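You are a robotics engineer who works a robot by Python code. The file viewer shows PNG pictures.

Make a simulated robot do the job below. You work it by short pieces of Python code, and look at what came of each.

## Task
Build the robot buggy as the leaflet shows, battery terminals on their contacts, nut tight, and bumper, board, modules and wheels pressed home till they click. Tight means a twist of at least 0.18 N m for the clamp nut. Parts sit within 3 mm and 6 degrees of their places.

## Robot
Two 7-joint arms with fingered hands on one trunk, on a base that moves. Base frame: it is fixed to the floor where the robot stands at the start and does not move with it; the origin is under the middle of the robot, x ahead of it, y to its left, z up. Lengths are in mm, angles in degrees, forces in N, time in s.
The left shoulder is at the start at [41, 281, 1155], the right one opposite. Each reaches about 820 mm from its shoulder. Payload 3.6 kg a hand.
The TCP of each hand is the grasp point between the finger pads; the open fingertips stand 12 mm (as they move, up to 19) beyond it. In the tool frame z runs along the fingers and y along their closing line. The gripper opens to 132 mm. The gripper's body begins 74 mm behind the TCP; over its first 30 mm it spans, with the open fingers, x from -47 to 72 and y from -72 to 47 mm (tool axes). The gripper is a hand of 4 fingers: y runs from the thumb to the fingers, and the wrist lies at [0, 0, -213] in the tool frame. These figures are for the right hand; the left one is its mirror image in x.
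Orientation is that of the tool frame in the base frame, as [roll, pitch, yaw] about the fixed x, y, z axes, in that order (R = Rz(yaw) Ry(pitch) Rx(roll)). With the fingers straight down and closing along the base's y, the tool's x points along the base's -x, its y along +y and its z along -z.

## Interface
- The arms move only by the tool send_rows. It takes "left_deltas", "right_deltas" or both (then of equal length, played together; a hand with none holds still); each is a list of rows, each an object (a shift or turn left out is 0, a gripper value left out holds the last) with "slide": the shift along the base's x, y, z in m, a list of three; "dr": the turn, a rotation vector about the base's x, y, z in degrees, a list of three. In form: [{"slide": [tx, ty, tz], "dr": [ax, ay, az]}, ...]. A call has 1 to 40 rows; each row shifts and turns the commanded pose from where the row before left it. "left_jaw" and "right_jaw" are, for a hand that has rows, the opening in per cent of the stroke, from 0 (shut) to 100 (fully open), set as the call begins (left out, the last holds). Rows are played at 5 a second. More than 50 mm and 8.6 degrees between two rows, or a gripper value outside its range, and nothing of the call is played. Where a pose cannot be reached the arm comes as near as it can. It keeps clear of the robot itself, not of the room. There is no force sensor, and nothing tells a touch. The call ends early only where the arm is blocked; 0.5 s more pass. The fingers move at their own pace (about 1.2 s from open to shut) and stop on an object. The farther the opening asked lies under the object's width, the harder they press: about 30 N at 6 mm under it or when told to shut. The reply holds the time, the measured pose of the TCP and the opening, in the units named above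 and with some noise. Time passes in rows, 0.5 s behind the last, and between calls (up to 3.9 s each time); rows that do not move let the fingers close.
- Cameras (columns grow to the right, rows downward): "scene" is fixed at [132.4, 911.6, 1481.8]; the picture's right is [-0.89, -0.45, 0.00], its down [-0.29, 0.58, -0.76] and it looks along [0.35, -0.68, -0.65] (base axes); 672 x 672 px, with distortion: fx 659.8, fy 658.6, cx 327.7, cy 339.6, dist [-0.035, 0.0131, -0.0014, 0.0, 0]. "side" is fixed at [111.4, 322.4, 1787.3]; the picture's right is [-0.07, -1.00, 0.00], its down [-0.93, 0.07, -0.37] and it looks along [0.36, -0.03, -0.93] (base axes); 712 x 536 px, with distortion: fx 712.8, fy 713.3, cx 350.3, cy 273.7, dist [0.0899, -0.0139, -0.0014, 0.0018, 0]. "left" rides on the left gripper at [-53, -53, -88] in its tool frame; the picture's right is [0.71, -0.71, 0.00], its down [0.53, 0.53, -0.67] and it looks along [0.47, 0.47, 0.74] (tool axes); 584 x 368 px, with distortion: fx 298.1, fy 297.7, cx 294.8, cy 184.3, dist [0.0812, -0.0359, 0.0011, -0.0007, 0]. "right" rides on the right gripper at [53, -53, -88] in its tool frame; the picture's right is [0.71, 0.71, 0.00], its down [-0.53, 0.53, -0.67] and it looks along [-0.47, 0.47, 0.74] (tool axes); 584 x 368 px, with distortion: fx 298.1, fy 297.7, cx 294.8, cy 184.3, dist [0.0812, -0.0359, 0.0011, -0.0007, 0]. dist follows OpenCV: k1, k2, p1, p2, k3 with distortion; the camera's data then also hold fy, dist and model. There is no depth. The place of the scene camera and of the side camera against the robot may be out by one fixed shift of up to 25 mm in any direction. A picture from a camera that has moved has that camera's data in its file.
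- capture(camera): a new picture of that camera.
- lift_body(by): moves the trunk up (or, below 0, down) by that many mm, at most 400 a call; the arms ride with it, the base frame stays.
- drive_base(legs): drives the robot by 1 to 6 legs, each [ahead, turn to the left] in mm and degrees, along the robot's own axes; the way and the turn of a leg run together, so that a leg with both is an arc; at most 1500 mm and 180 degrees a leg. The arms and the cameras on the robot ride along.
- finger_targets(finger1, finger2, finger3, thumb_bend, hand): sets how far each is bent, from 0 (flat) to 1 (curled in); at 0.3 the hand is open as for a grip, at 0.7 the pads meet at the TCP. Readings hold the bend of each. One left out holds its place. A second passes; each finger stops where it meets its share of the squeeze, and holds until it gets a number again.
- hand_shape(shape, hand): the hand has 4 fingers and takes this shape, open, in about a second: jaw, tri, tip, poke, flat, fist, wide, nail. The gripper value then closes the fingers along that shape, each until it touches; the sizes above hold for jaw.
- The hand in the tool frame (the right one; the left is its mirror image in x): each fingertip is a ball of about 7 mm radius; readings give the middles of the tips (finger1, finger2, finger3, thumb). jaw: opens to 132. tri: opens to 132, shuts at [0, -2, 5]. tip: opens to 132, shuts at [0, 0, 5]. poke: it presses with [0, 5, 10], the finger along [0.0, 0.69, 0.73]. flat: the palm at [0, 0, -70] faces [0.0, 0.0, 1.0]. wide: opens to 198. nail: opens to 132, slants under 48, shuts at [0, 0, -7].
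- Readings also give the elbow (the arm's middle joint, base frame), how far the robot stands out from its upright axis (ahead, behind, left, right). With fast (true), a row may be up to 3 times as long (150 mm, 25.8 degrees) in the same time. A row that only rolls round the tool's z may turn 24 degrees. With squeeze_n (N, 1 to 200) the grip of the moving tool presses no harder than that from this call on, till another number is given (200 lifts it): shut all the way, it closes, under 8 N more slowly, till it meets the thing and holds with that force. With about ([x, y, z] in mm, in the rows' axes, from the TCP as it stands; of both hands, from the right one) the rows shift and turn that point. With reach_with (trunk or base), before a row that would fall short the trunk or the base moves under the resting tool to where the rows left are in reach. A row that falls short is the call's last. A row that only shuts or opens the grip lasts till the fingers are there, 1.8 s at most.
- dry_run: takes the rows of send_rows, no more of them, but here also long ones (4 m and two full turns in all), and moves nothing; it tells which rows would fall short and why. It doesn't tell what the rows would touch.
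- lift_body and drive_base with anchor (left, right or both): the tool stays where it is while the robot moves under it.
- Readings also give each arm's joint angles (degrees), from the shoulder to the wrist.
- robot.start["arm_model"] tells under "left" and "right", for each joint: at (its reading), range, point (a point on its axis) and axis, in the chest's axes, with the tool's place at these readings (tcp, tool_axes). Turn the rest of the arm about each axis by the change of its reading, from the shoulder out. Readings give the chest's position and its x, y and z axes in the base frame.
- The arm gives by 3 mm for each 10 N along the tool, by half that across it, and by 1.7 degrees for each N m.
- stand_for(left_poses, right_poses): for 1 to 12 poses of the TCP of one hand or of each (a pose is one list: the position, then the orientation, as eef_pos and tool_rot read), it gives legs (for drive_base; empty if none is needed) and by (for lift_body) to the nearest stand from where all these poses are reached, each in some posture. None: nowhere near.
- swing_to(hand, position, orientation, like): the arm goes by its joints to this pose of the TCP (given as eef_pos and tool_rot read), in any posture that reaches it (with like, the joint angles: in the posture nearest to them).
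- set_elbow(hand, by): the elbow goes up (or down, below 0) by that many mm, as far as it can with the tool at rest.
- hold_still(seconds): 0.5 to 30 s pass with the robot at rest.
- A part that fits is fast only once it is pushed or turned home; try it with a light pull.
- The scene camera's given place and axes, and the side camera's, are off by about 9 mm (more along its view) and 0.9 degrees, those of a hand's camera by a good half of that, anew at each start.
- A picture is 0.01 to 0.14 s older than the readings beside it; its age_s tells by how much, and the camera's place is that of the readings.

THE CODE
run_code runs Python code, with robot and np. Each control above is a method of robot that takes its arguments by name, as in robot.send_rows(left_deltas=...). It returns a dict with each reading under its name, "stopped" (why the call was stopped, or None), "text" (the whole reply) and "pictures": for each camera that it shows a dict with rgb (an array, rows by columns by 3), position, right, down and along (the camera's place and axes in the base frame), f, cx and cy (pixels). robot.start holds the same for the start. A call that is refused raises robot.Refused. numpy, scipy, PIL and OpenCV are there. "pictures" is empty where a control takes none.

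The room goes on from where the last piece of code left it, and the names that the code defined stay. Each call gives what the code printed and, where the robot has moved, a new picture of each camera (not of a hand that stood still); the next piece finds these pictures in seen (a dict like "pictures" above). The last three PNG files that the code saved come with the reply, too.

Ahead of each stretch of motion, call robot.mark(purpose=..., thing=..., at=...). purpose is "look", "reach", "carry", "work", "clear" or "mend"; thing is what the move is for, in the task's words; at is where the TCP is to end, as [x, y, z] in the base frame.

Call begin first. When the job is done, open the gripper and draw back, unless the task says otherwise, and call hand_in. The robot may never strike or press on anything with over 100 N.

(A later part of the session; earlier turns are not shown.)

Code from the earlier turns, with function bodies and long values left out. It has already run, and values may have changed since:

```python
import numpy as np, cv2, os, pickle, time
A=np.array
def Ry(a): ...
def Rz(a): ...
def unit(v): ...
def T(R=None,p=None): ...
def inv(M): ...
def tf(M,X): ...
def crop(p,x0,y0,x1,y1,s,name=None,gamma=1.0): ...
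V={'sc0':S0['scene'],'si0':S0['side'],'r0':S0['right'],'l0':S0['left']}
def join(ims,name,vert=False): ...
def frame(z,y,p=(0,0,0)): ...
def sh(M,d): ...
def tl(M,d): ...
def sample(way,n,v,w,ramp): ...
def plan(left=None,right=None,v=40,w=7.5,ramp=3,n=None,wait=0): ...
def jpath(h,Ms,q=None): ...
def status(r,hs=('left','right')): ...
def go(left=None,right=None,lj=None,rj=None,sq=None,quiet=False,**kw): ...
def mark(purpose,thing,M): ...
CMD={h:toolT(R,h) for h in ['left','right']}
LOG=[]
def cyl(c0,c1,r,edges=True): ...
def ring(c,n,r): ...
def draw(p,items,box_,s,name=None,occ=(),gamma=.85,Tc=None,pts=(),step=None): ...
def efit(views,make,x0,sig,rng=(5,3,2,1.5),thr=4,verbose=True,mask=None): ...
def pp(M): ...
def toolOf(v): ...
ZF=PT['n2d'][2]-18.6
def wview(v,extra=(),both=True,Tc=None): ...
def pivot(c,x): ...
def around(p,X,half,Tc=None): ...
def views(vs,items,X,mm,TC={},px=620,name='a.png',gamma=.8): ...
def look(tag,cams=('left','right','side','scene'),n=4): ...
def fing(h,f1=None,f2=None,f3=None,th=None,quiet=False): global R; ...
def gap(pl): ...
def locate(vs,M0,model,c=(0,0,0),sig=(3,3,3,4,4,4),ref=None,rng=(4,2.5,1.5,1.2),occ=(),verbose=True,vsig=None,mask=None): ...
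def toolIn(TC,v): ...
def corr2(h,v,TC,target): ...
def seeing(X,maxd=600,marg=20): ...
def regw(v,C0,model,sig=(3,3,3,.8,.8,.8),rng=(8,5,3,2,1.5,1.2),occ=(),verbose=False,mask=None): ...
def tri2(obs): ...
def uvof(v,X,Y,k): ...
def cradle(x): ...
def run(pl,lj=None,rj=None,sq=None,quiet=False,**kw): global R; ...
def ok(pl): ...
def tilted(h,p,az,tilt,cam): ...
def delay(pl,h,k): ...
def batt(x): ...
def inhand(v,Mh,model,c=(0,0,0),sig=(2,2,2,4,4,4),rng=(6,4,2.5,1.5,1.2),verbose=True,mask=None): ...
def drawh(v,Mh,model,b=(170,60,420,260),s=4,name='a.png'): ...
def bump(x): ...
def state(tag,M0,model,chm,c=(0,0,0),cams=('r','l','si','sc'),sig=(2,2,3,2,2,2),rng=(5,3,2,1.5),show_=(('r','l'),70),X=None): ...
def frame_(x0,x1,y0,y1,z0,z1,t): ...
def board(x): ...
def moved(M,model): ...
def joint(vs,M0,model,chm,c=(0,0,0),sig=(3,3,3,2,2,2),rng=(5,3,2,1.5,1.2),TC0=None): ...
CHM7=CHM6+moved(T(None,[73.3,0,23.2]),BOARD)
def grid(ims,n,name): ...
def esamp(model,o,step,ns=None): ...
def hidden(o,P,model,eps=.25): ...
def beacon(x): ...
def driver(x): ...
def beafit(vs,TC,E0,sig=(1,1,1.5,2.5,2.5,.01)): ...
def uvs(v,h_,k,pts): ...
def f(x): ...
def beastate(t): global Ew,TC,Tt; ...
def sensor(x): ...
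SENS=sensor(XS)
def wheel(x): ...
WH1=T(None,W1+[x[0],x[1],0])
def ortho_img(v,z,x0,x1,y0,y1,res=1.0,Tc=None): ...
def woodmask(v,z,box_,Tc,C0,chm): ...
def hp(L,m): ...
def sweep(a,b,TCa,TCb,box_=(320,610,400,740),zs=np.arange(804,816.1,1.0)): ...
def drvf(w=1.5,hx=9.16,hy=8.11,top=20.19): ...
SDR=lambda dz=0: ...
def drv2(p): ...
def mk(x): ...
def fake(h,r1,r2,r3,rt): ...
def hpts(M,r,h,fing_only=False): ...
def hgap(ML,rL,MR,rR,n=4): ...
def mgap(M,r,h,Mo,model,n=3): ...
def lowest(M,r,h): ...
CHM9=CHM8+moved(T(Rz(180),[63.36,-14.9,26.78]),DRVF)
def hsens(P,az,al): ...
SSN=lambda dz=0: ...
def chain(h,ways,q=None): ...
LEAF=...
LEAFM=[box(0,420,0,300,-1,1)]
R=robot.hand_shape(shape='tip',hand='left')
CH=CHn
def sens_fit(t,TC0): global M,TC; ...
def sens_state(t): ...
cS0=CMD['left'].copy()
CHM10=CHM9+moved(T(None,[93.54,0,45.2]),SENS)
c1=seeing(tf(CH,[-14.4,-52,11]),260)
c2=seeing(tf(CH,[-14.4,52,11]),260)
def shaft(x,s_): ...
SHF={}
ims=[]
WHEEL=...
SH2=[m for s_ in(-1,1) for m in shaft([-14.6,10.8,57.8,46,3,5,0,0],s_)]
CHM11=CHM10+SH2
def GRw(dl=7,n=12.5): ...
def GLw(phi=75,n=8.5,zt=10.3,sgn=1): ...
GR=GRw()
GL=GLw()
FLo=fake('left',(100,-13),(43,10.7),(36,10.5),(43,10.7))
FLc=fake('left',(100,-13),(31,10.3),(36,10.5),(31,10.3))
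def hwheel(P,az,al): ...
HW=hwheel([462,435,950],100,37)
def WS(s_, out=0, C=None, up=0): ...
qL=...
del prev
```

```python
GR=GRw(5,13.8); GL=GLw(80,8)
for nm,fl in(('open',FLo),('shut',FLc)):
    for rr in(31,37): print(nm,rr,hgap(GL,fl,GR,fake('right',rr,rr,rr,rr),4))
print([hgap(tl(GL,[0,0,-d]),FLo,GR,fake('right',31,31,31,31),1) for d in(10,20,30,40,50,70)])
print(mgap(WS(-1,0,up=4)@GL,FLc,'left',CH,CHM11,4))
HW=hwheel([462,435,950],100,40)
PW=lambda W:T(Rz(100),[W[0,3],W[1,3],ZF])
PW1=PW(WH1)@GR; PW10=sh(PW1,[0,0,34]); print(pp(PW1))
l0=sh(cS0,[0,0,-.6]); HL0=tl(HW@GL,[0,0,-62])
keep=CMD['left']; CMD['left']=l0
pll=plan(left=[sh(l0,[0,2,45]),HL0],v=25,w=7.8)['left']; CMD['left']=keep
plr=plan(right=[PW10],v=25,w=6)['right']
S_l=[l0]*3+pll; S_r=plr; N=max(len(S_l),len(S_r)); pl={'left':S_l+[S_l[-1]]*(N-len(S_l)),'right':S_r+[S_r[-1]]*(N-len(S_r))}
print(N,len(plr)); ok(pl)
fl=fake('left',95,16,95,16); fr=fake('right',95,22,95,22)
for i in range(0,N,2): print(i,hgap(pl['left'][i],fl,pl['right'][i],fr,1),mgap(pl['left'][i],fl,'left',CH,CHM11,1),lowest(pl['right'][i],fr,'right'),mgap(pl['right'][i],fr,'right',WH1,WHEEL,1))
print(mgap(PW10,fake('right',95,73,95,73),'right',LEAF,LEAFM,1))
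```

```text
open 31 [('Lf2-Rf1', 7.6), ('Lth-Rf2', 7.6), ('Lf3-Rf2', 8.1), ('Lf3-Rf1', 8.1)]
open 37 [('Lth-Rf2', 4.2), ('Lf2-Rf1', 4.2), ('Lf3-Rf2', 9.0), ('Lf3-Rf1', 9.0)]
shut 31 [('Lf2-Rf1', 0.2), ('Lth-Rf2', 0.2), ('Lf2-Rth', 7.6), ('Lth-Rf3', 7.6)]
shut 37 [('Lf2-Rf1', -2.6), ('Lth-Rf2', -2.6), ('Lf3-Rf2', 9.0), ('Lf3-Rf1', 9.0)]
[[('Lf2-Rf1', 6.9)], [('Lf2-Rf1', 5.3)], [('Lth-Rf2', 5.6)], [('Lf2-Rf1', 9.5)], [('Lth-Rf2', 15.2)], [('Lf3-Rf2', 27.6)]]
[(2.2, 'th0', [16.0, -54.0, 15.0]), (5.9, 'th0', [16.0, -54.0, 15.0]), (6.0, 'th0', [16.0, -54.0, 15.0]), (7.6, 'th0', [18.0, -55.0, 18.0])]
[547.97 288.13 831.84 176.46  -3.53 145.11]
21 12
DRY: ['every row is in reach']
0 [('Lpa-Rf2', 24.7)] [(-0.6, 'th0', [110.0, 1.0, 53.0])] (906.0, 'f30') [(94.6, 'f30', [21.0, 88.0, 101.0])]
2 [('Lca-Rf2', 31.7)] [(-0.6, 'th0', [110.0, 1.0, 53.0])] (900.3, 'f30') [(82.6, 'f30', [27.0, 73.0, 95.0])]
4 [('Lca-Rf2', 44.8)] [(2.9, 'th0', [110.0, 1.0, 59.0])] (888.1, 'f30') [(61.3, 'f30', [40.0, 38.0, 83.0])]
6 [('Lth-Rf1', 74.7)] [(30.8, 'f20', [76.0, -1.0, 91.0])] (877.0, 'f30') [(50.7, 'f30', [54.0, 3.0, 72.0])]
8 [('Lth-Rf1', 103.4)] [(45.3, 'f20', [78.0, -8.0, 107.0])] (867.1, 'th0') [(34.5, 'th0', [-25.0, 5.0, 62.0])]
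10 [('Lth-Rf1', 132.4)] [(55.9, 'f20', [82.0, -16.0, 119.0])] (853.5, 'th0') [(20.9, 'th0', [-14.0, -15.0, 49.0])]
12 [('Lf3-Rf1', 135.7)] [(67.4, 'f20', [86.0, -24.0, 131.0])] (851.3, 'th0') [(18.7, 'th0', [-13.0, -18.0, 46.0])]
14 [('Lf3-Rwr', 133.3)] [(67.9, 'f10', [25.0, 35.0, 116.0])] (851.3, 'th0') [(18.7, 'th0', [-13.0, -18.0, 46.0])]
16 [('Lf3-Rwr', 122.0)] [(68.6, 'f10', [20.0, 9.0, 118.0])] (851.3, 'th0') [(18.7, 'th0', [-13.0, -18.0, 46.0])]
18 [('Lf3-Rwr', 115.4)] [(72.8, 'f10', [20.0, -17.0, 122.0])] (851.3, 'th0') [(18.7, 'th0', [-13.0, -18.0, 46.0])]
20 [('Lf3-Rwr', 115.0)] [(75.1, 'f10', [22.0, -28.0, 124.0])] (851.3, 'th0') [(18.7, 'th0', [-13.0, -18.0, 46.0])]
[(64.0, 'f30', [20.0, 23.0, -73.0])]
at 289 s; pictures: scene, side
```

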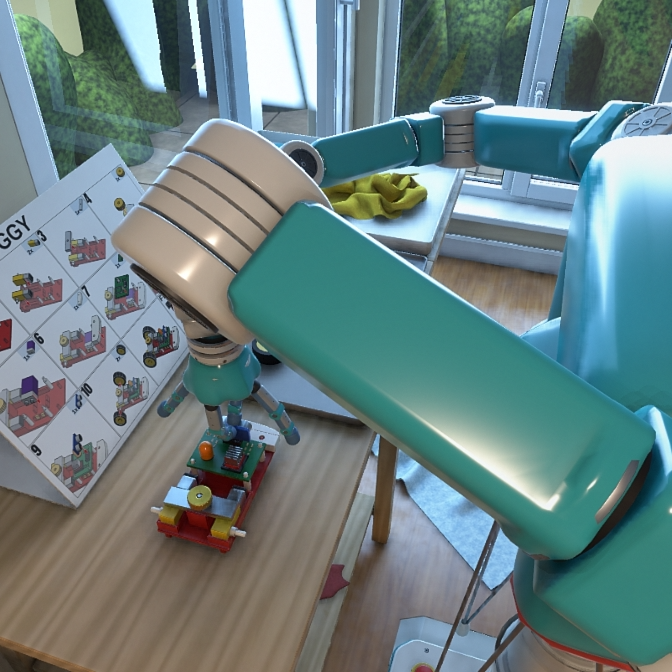

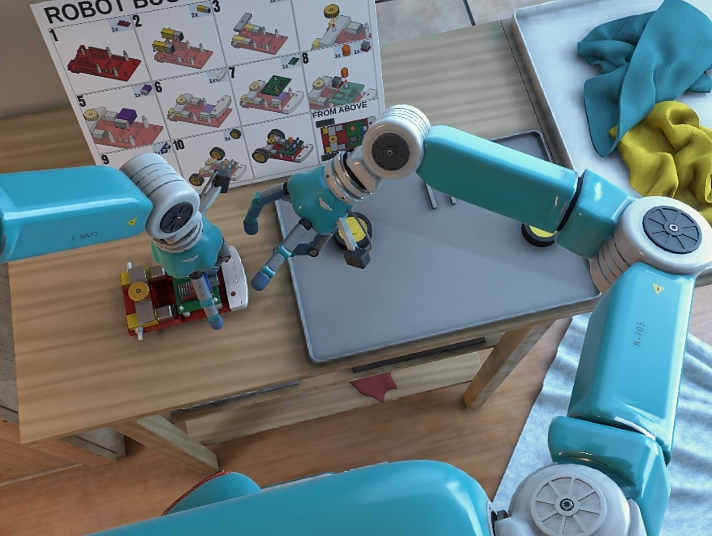

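```python
mark('clear','sensor module',l0)
go(left=l0,n=2,quiet=True)
mark('reach','wheel',PW10)
run(pl,lj=15)
R=robot.hand_shape(shape='jaw',hand='right')
look(122)
W1,TC=locate(['r122'],PW(WH1),WHEEL[:3],sig=(3,3,.5,.3,.3,.01))
print(pp(W1))
views(['r122'],[(W1,WHEEL)],W1[:3,3],55,TC,px=800)
```

```text
left pos [ 452.9  484.6 1006.2] err [-0.83  2.69  2.19] [ 0.11 -0.06 -0.04] open 15.6 tip q [ 124.   43. -125.  107.   -4.   20.   18.]
   tips [[-96.1, 0.1, -9.8], [-0.2, 14.1, 5.1], [96.1, 0.1, -9.2], [-0.1, -13.8, 4.8]] bend [0.05, 0.66, 0.06, 0.65]
right pos [549.2 289.  865.6] err [ 1.23  0.87 -0.24] [-0.02  0.22 -0.  ] open 31.0 tip q [ 76.  49. -78.  90.  89. -75.   9.]
   tips [[94.8, 0.0, -9.4], [-0.1, 21.9, 5.4], [-91.9, 0.0, -6.7], [0.2, -20.9, 3.9]] bend [0.05, 0.61, 0.09, 0.61]
t 294.5 stopped None chest z 1148.5
fit [-0.37  0.44  0.55 -0.29 -0.11  0.   -0.   -0.    0.05] | n [(531, 569)] med px [0.24]
[547.52 288.12 813.61  -0.29  -0.11 100.  ]
at 295 s; pictures: scene, right, left, side, a.png
```

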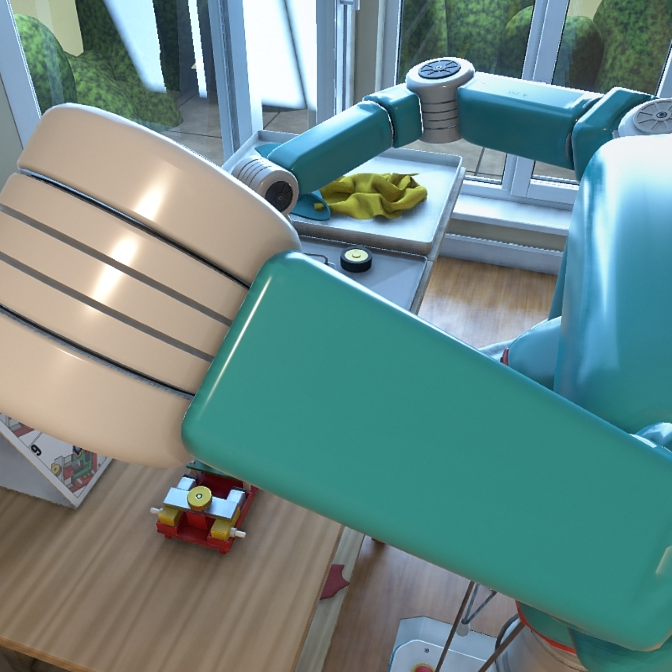

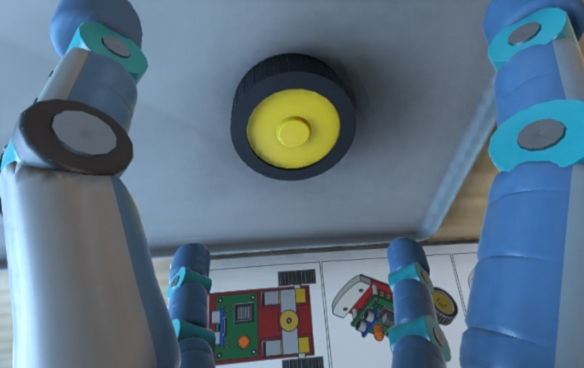

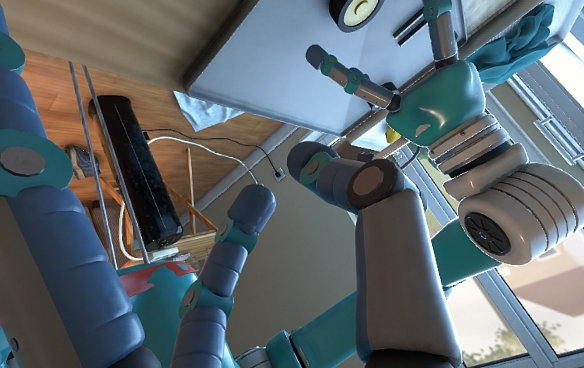

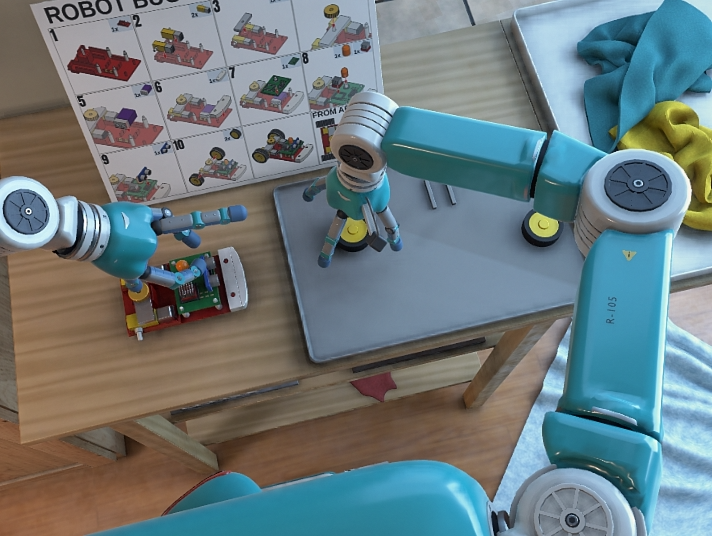

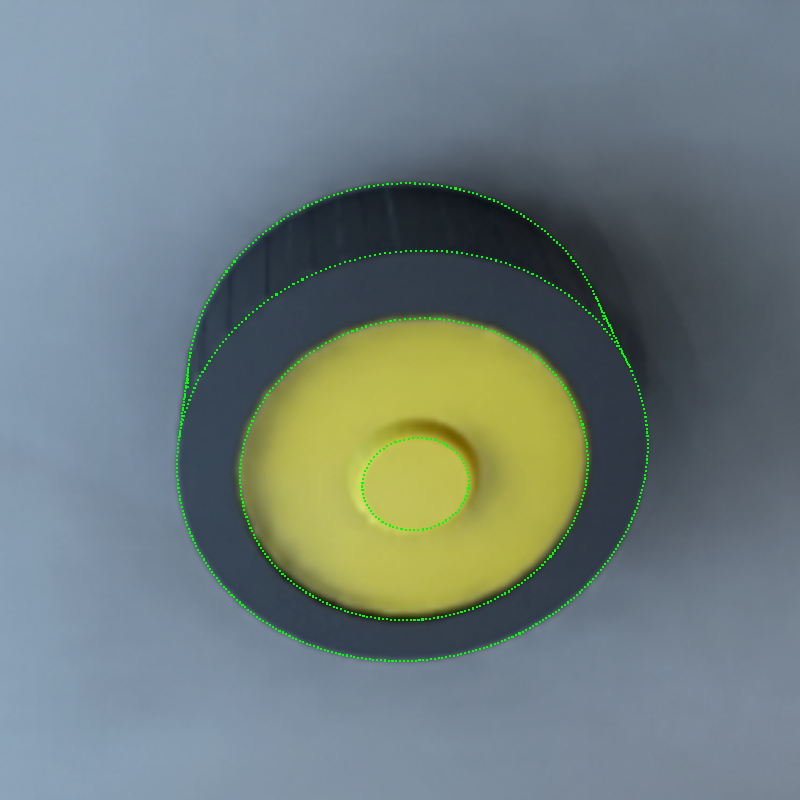

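```python
print(R['left_elbow'])
W1=T(Rz(100),W1[:3,3])
c=corr2('right','r122',TC,W1@GR)
mark('reach','wheel',c)
go(right=c,v=10,rj=68,wait=1)
look(123,('right',))
W1b,TCb=locate(['r123'],W1,WHEEL[:3],sig=(3,3,2,.3,.3,.01))
Tt=toolIn(TCb,'r123'); print(pp(inv(W1b)@Tt),pp(GR)); print(tf(inv(W1b)@Tt,A(R['right_fingertips'])))
```

```text
[275.4, 790.1, 1348.5]
right pos [549.1 288.6 831.5] err [ 1.6   1.23 -1.18] [-0.12  0.37 -0.05] open 66.2 jaw q [ 74.  48. -81.  88.  87. -71.   8.]
   tips [[39.1, 0.7, 4.6], [0.2, 38.1, 5.9], [-39.2, -0.3, 5.0], [-0.1, -39.8, 5.1]] bend [0.51, 0.51, 0.51, 0.49]
t 297.3 stopped None chest z 1147.9
fit [-0.83 -0.12  1.14  0.03  0.1   0.    0.   -0.    0.01] | n [(568, 683)] med px [0.24]
[  0.33  -0.41  16.6  176.49  -3.66  45.  ] [ -0.44   0.    18.78 176.46  -3.53  45.11]
[[ 28.82  26.69  14.55]
 [ 27.77 -27.25  13.06]
 [-27.11 -27.85   9.1 ]
 [-27.27  27.73   9.08]]
at 297 s; pictures: scene, right, side
```

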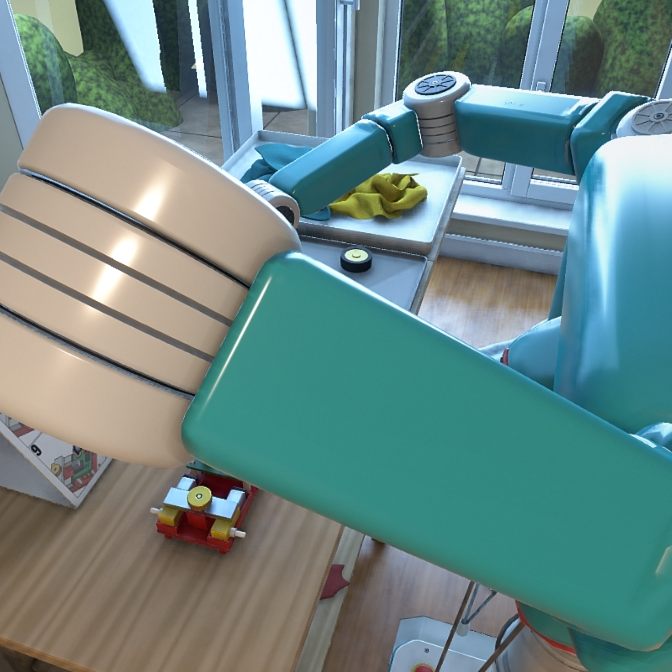

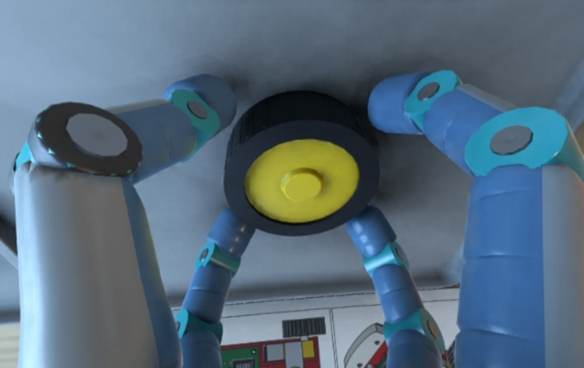

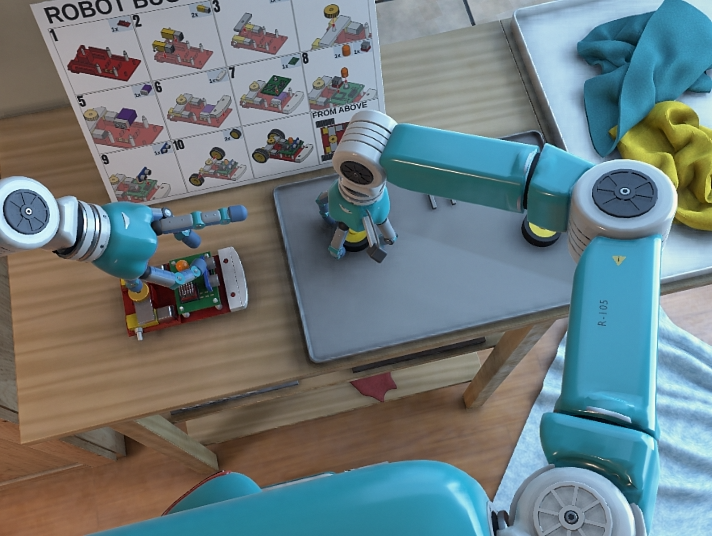

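```python
g=sh(CMD['right'],W1[:3,:3]@A([-.7,.4,2.3]))
run(plan(right=g,n=1,wait=3),rj=0,sq=20)
fing('left',f1=0.0,f2=.47,f3=.51,th=.47)
look(124,('right',))
MhW=inhand('r124',inv(GR),WHEEL[:3],c=(0,0,10),sig=(2,2,2,3,3,.01))
print(pp(inv(MhW)))
HR=HW@inv(MhW)
pl=plan(right=[sh(CMD['right'],[0,0,45]),HR],v=32,w=6.5); print(len(pl['right'])); ok(pl)
for i in range(0,len(pl['right']),2): print(i,hgap(CMD['left'],R,pl['right'][i],R,1),mgap(pl['right'][i],R,'right',CH,CHM11,1))
```

```text
right pos [548.8 287.8 833.4] err [ 1.57  1.19 -1.58] [-0.12  0.37 -0.05] open 52.2 jaw q [ 74.  48. -81.  88.  88. -72.   8.]
   tips [[31.9, 0.6, 5.6], [0.4, 31.8, 4.9], [-30.9, 0.3, 5.4], [-0.6, -31.6, 4.5]] bend [0.55, 0.56, 0.55, 0.54]
t 298.6 stopped None chest z 1147.9
left pos [ 452.9  484.5 1006.3] err [-0.83  2.59  2.29] [ 0.1   0.02 -0.1 ] open 93.7 fingers q [ 124.   43. -125.  107.   -4.   20.   19.]
   tips [[-98.2, -0.1, -11.8], [-0.8, 40.5, 6.9], [61.9, 0.2, 9.6], [-0.3, -44.1, 5.5]] bend [0.0, 0.5, 0.36, 0.47]
t 299.9 stopped None chest z 1147.9
fit [-0.41  0.18  1.06 -0.84  0.54  0.  ] | n [(447, 494)] med px [0.25]
[ -0.1   -0.29  17.71 176.67  -4.51  45.09]
12
DRY: ['every row is in reach']
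0 [('Lf3-Rwr', 128.6)] [(129.4, 'f12', [278.0, -3.0, 39.0])]
2 [('Lf3-Rwr', 127.2)] [(135.7, 'f12', [278.0, -3.0, 63.0])]
4 [('Lf3-Rpa', 106.9)] [(122.7, 'f10', [259.0, -2.0, 67.0])]
6 [('Lf3-Rpa', 73.2)] [(102.1, 'f10', [214.0, -18.0, 94.0])]
8 [('Lf3-Rpa', 39.7)] [(84.1, 'f20', [170.0, 9.0, 121.0])]
10 [('Lf3-Rpa', 19.2)] [(75.9, 'f30', [170.0, -4.0, 109.0])]
at 300 s; pictures: scene, right, left, side
```

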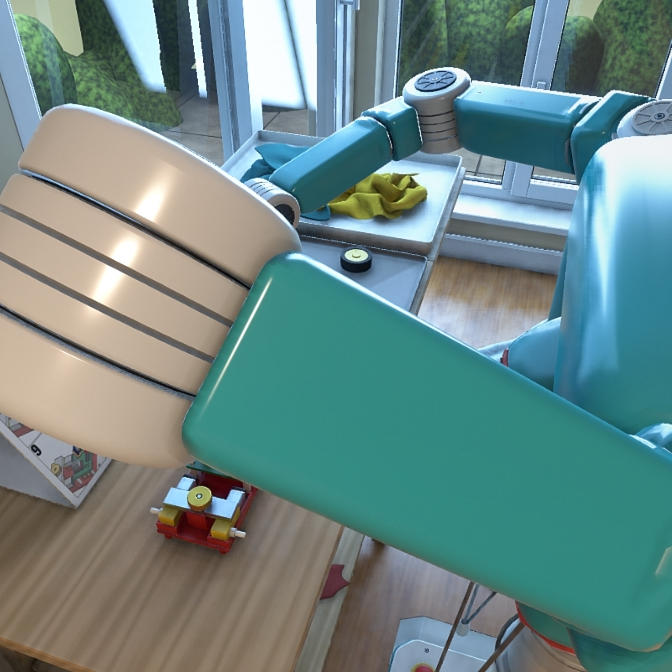

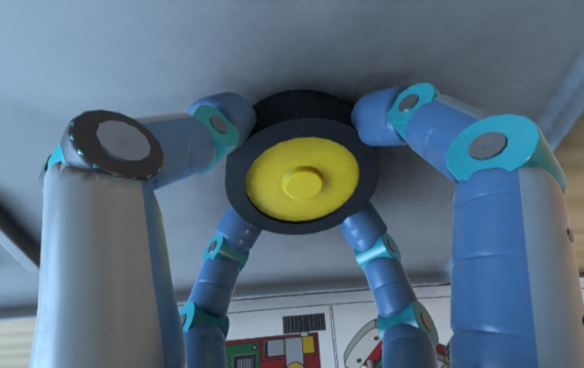

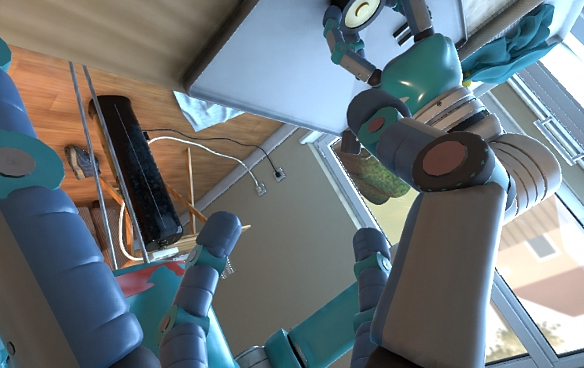

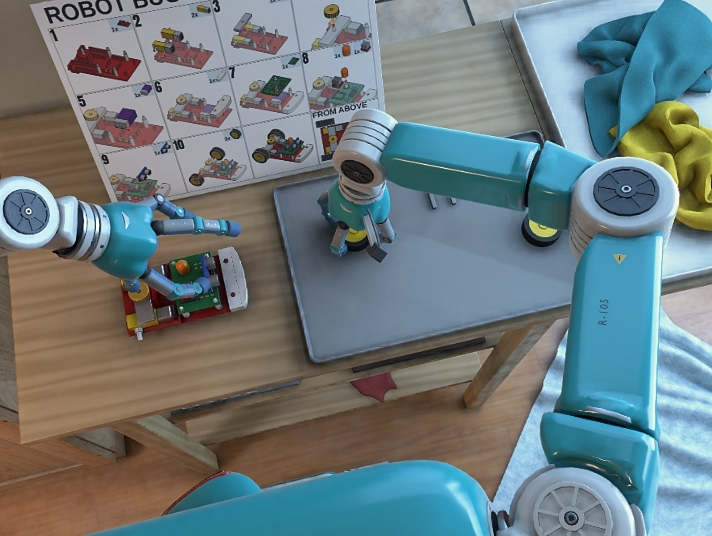

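```python
mark('carry','wheel',HR)
run(pl); status(R,('left',))
look(125)
MhW=inhand('r125',MhW,WHEEL[:3],c=(0,0,10),sig=(2,2,2,3,3,.01))
Mw=toolOf('r125')@MhW
MhL=inhand('l125',inv(toolOf('l125'))@Mw,WHEEL,c=(0,0,10),sig=(3,3,3,.7,.7,.01))
print('L tool in wheel (l cam)',pp(inv(MhL)),'(r cam)',pp(inv(Mw)@toolOf('l125')))
drawh('l125',MhL,WHEEL,b=(200,0,420,200),s=4.5,name='a.png')
```

```text
right pos [465.2 433.  954.1] err [ 2.02  3.03 -1.9 ] [-0.14 -0.2  -0.1 ] open 52.5 jaw q [ 66.  50. -62. 105. 103. -52.  12.]
   tips [[31.9, 0.6, 5.6], [0.4, 31.8, 4.9], [-30.9, 0.3, 5.4], [0.3, -31.4, 4.6]] bend [0.55, 0.56, 0.56, 0.54]
t 302.7 stopped None chest z 1147.4
left pos [ 452.9  484.5 1005.9] err [-0.83  2.59  1.89] [ 0.1   0.02 -0.1 ] open 93.8 fingers q [ 124.   43. -125.  107.   -4.   20.   19.]
   tips [[-98.2, -0.1, -11.8], [0.5, 44.8, 5.5], [37.8, -0.2, 4.8], [-0.3, -44.1, 5.5]] bend [0.0, 0.47, 0.51, 0.44]
t 302.7 stopped None chest z 1147.4
fit [ 0.02 -0.04  0.02  0.06 -0.08  0.  ] | n [(459, 494)] med px [0.31]
fit [ 0.17  0.98 -0.47  0.07  0.2   0.  ] | n [(369, 451)] med px [0.16]
L tool in wheel (l cam) [  72.42    1.88   23.19 -178.95  -79.66  178.86] (r cam) [  72.63    2.85   22.47 -179.31  -79.86  179.22]
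at 303 s; pictures: scene, right, side, a.png
```

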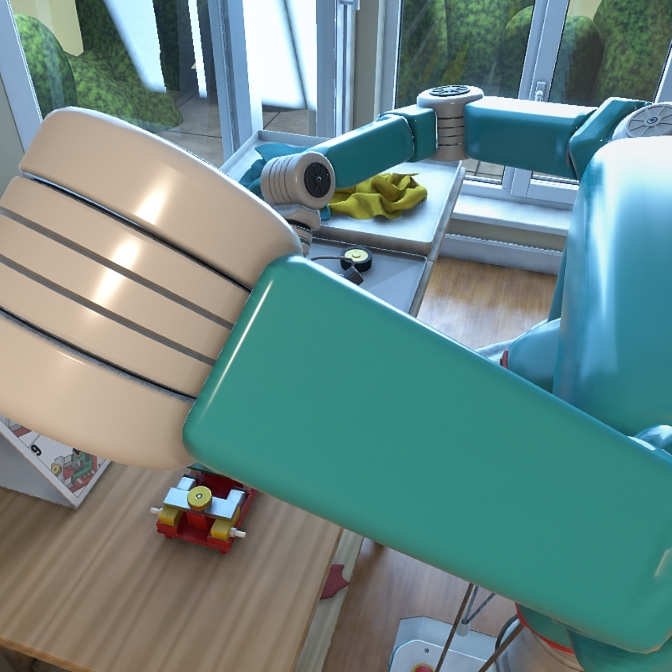

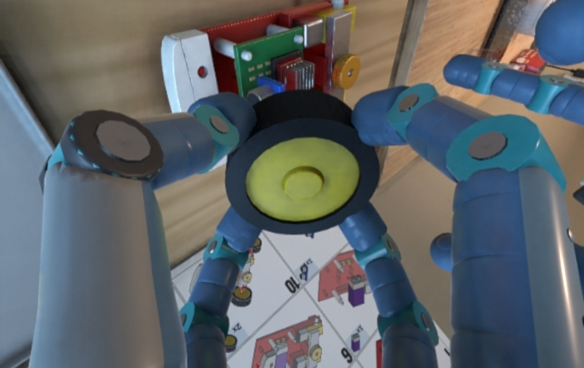

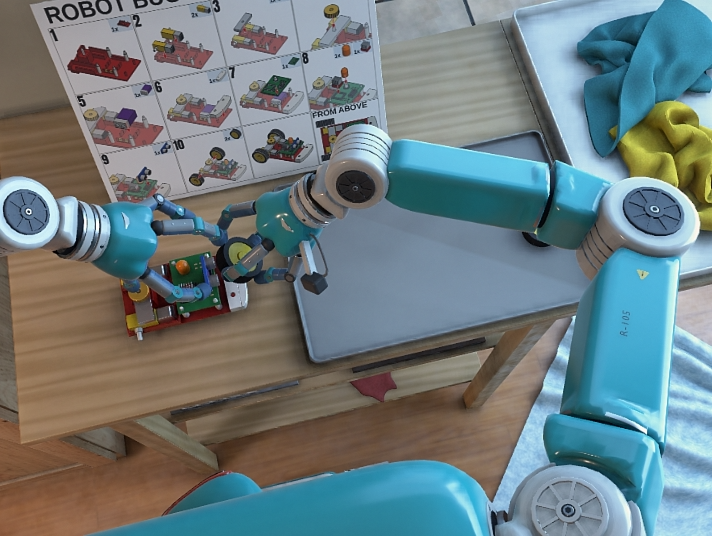

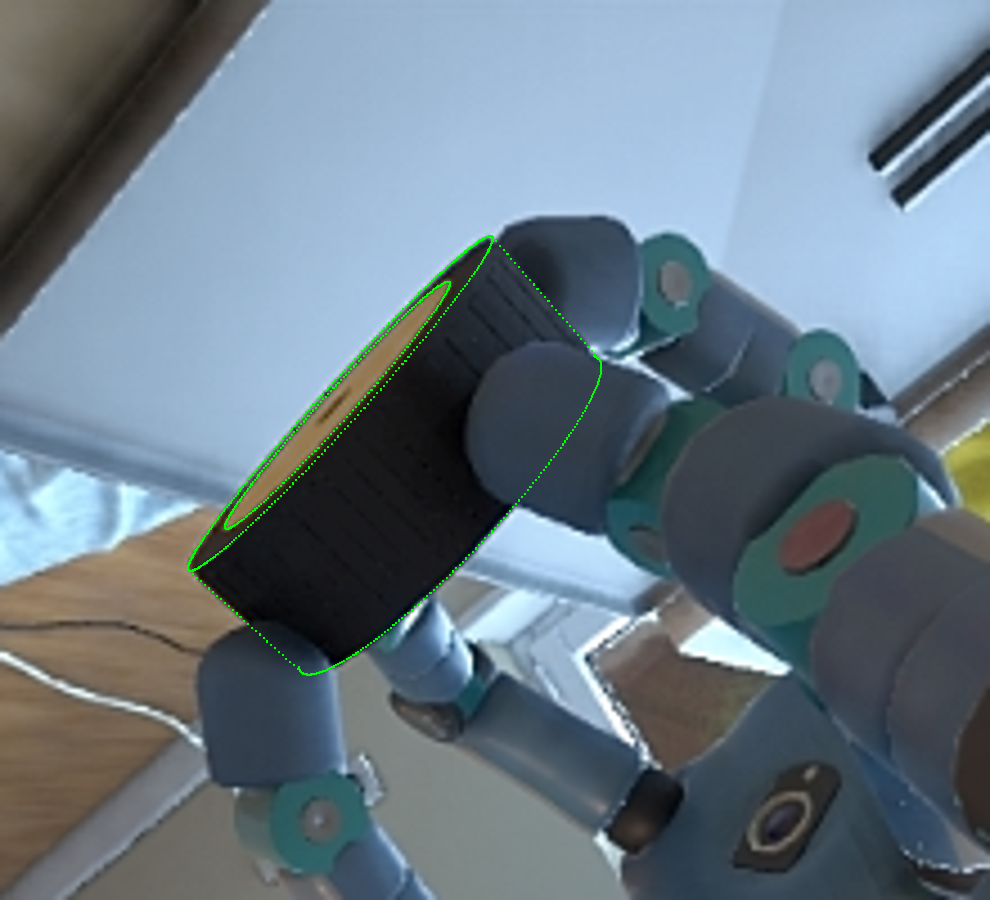

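```python
GL=GLw(80,7.5,5.2); GRn=inv(MhW)
FLo=fake('left',(99,-12),44,38,44); FLc=fake('left',(99,-12),31.3,38,31.3)
print([hgap(tl(GL,[0,0,-d]),FLo,GRn,R,1) for d in(0,10,20,30,40,50,70)])
print(hgap(GL,FLc,GRn,R,4),hgap(GL,FLc,GRn,fake('right',37,37,37,37),4))
print(mgap(HW@GL,FLo,'left',CH,CHM11,1),mgap(WS(-1,0,up=4)@GL,FLc,'left',CH,CHM11,4))
rel=inv(MhL); rel[:3,3]=(rel[:3,3]*.7+(inv(Mw)@toolOf('l125'))[:3,3]*.3)
c=Mw@GL@inv(Mw@rel)@CMD['left']
pl=plan(left=[tl(c,[0,0,-40]),c],v=15); ok(pl); print(len(pl['left']))
```

```text
[[('Lf3-Rf1', 7.1)], [('Lth-Rf2', 6.9)], [('Lth-Rf2', 5.7)], [('Lth-Rf2', 5.7)], [('Lth-Rf2', 9.4)], [('Lth-Rf2', 14.9)], [('Lf3-Rf1', 27.3)]]
[('Lth-Rf2', 0.2), ('Lf2-Rf1', 0.6), ('Lth-Rf3', 6.9), ('Lf3-Rf1', 7.1)] [('Lth-Rf2', -2.6), ('Lf2-Rf1', -2.0), ('Lf3-Rf1', 8.0), ('Lf3-Rf2', 9.7)]
[(17.8, 'f10', [59.0, -28.0, 72.0])] [(1.9, 'th0', [17.0, -54.0, 15.0]), (5.5, 'th0', [17.0, -54.0, 15.0]), (5.6, 'th0', [17.0, -54.0, 15.0]), (7.3, 'th0', [18.0, -54.0, 18.0])]
DRY: ['every row is in reach']
9
at 303 s; pictures: scene, side
```

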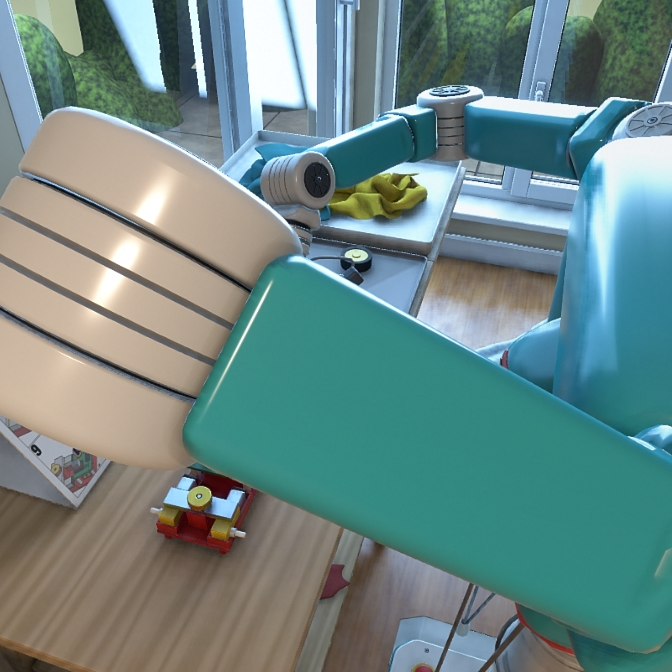

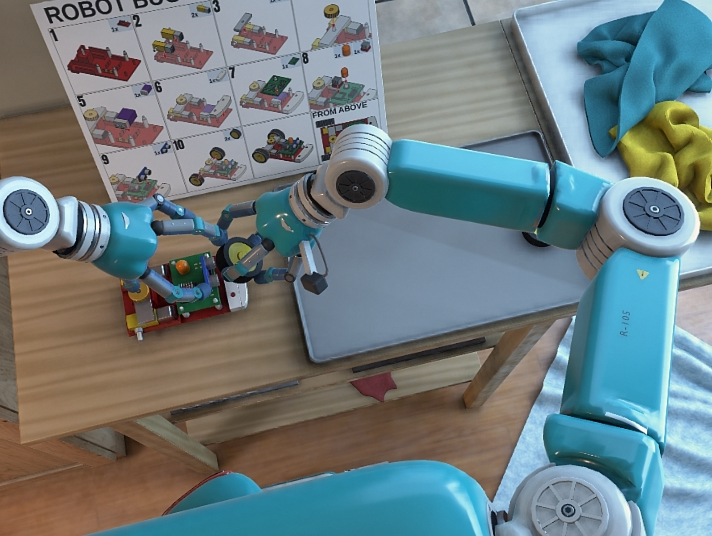

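```python
chk=[(l['r']['clock'],l['r']['left_shape'],l['r']['right_shape']) for l in LOG if 48<l['r']['clock']<54 or 66<l['r']['clock']<78]; print(chk)
assert any(c_[1]=='fingers' and c_[0]>72 for c_ in chk)
mark('reach','wheel',c)
run(pl)
look(126,('left','right'))
MhL=inhand('l126',inv(GL),WHEEL,c=(0,0,10),sig=(3,3,3,1,1,.01))
print('L tool in wheel',pp(inv(MhL)),'want',pp(GL)); print(tf(inv(MhL),A(R['left_fingertips'])))
drawh('l126',MhL,WHEEL,b=(180,70,420,290),s=4.2,name='a.png')
```

```text
[(49.0, 'tip', 'tip'), (52.0, 'tip', 'fingers'), (53.5, 'tip', 'tip'), (66.3, 'tip', 'tip'), (68.8, 'fingers', 'tip'), (73.5, 'fingers', 'tip'), (75.4, 'fingers', 'tip'), (75.8, 'fingers', 'tip'), (77.2, 'tip', 'tip')]
left pos [464.4 441.2 951.1] err [1.16 0.6  1.48] [0.04 0.   0.14] open 93.8 fingers q [ 117.   34. -123.  102.   -4.   14.   18.]
   tips [[-98.2, -0.1, -11.8], [0.5, 44.8, 5.5], [37.8, -0.2, 4.8], [-0.3, -44.1, 5.5]] bend [0.0, 0.47, 0.51, 0.44]
t 304.8 stopped None chest z 1147.4
fit [-0.23  0.62 -0.27 -0.02  0.18 -0.  ] | n [(591, 646)] med px [0.23]
L tool in wheel [   5.36   -0.62    8.69  179.91  -79.82 -179.91] want [  5.12   0.     8.4  180.   -80.   180.  ]
[[ 34.33  -0.69 -85.88]
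 [ -0.14  44.18   8.22]
 [ -6.05  -0.83  45.04]
 [ -0.   -44.72   7.41]]
at 305 s; pictures: scene, left, side, a.png
```

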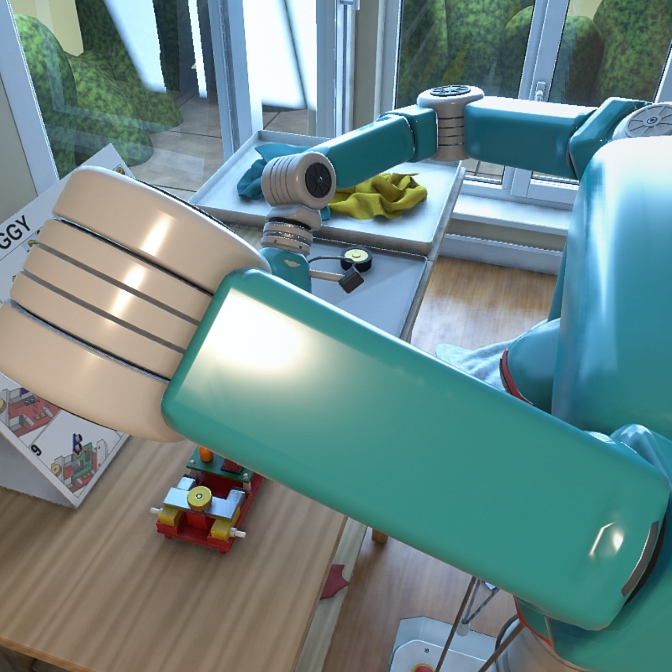

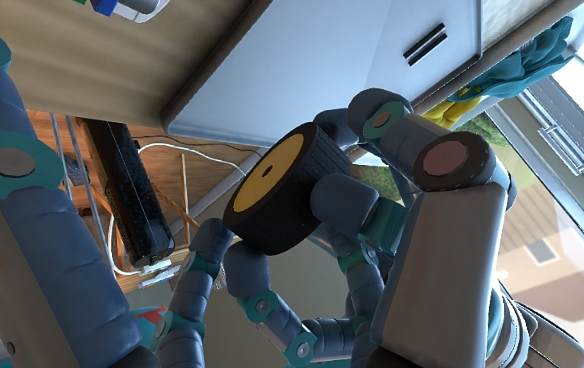

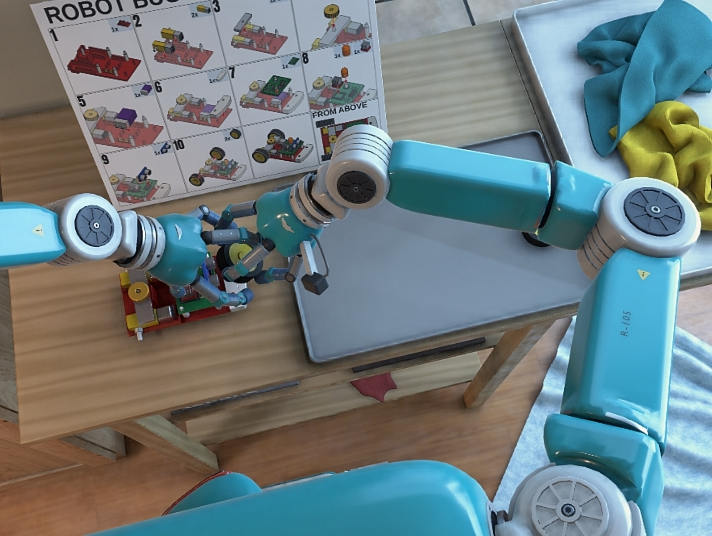

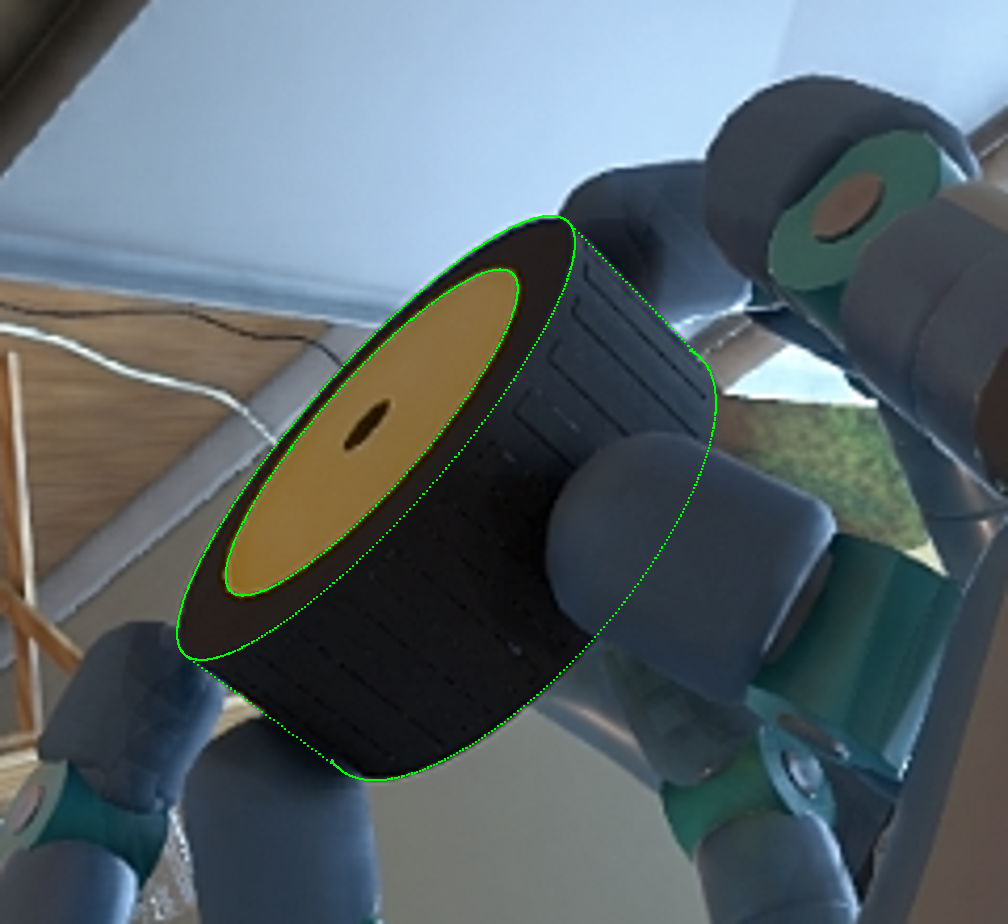

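```python
go(left=sh(CMD['left'],Mw[:3,:3]@A([0,.5,0])),n=1,sq=30,quiet=True)
fing('left',f2=.64,th=.64)
look(127,('left','right'))
MhL=inhand('l127',MhL,WHEEL,c=(0,0,10),sig=(3,3,3,2,2,.01))
print('L tool in wheel',pp(inv(MhL))); print(tf(inv(MhL),A(R['left_fingertips'])))
join([crop(V['l127'],170,60,430,300,3.6,gamma=.6),crop(V['r127'],170,40,450,280,3.6,gamma=.7)],'a.png')
```

```text
left pos [467.  446.5 951.9] err [4.26 5.99 2.28] [ 0.01 -0.39  0.66] open 87.2 fingers q [ 117.   34. -123.  101.   -4.   14.   18.]
   tips [[-98.2, -0.1, -11.8], [0.0, 41.8, 9.6], [37.8, -0.2, 4.8], [0.2, -21.0, 6.8]] bend [0.0, 0.48, 0.51, 0.64]
t 306.9 stopped None chest z 1147.4
fit [-2.19  1.46 -0.25 -3.19  1.82  0.  ] | n [(245, 499)] med px [0.34]
L tool in wheel [   7.58   -2.02    9.06  164.94  -77.58 -165.22]
[[ 39.54   3.14 -84.39]
 [ -1.85  39.82   9.41]
 [ -4.97  -4.24  44.97]
 [  0.9  -22.93   6.67]]
at 307 s; pictures: scene, right, left, side, a.png
```

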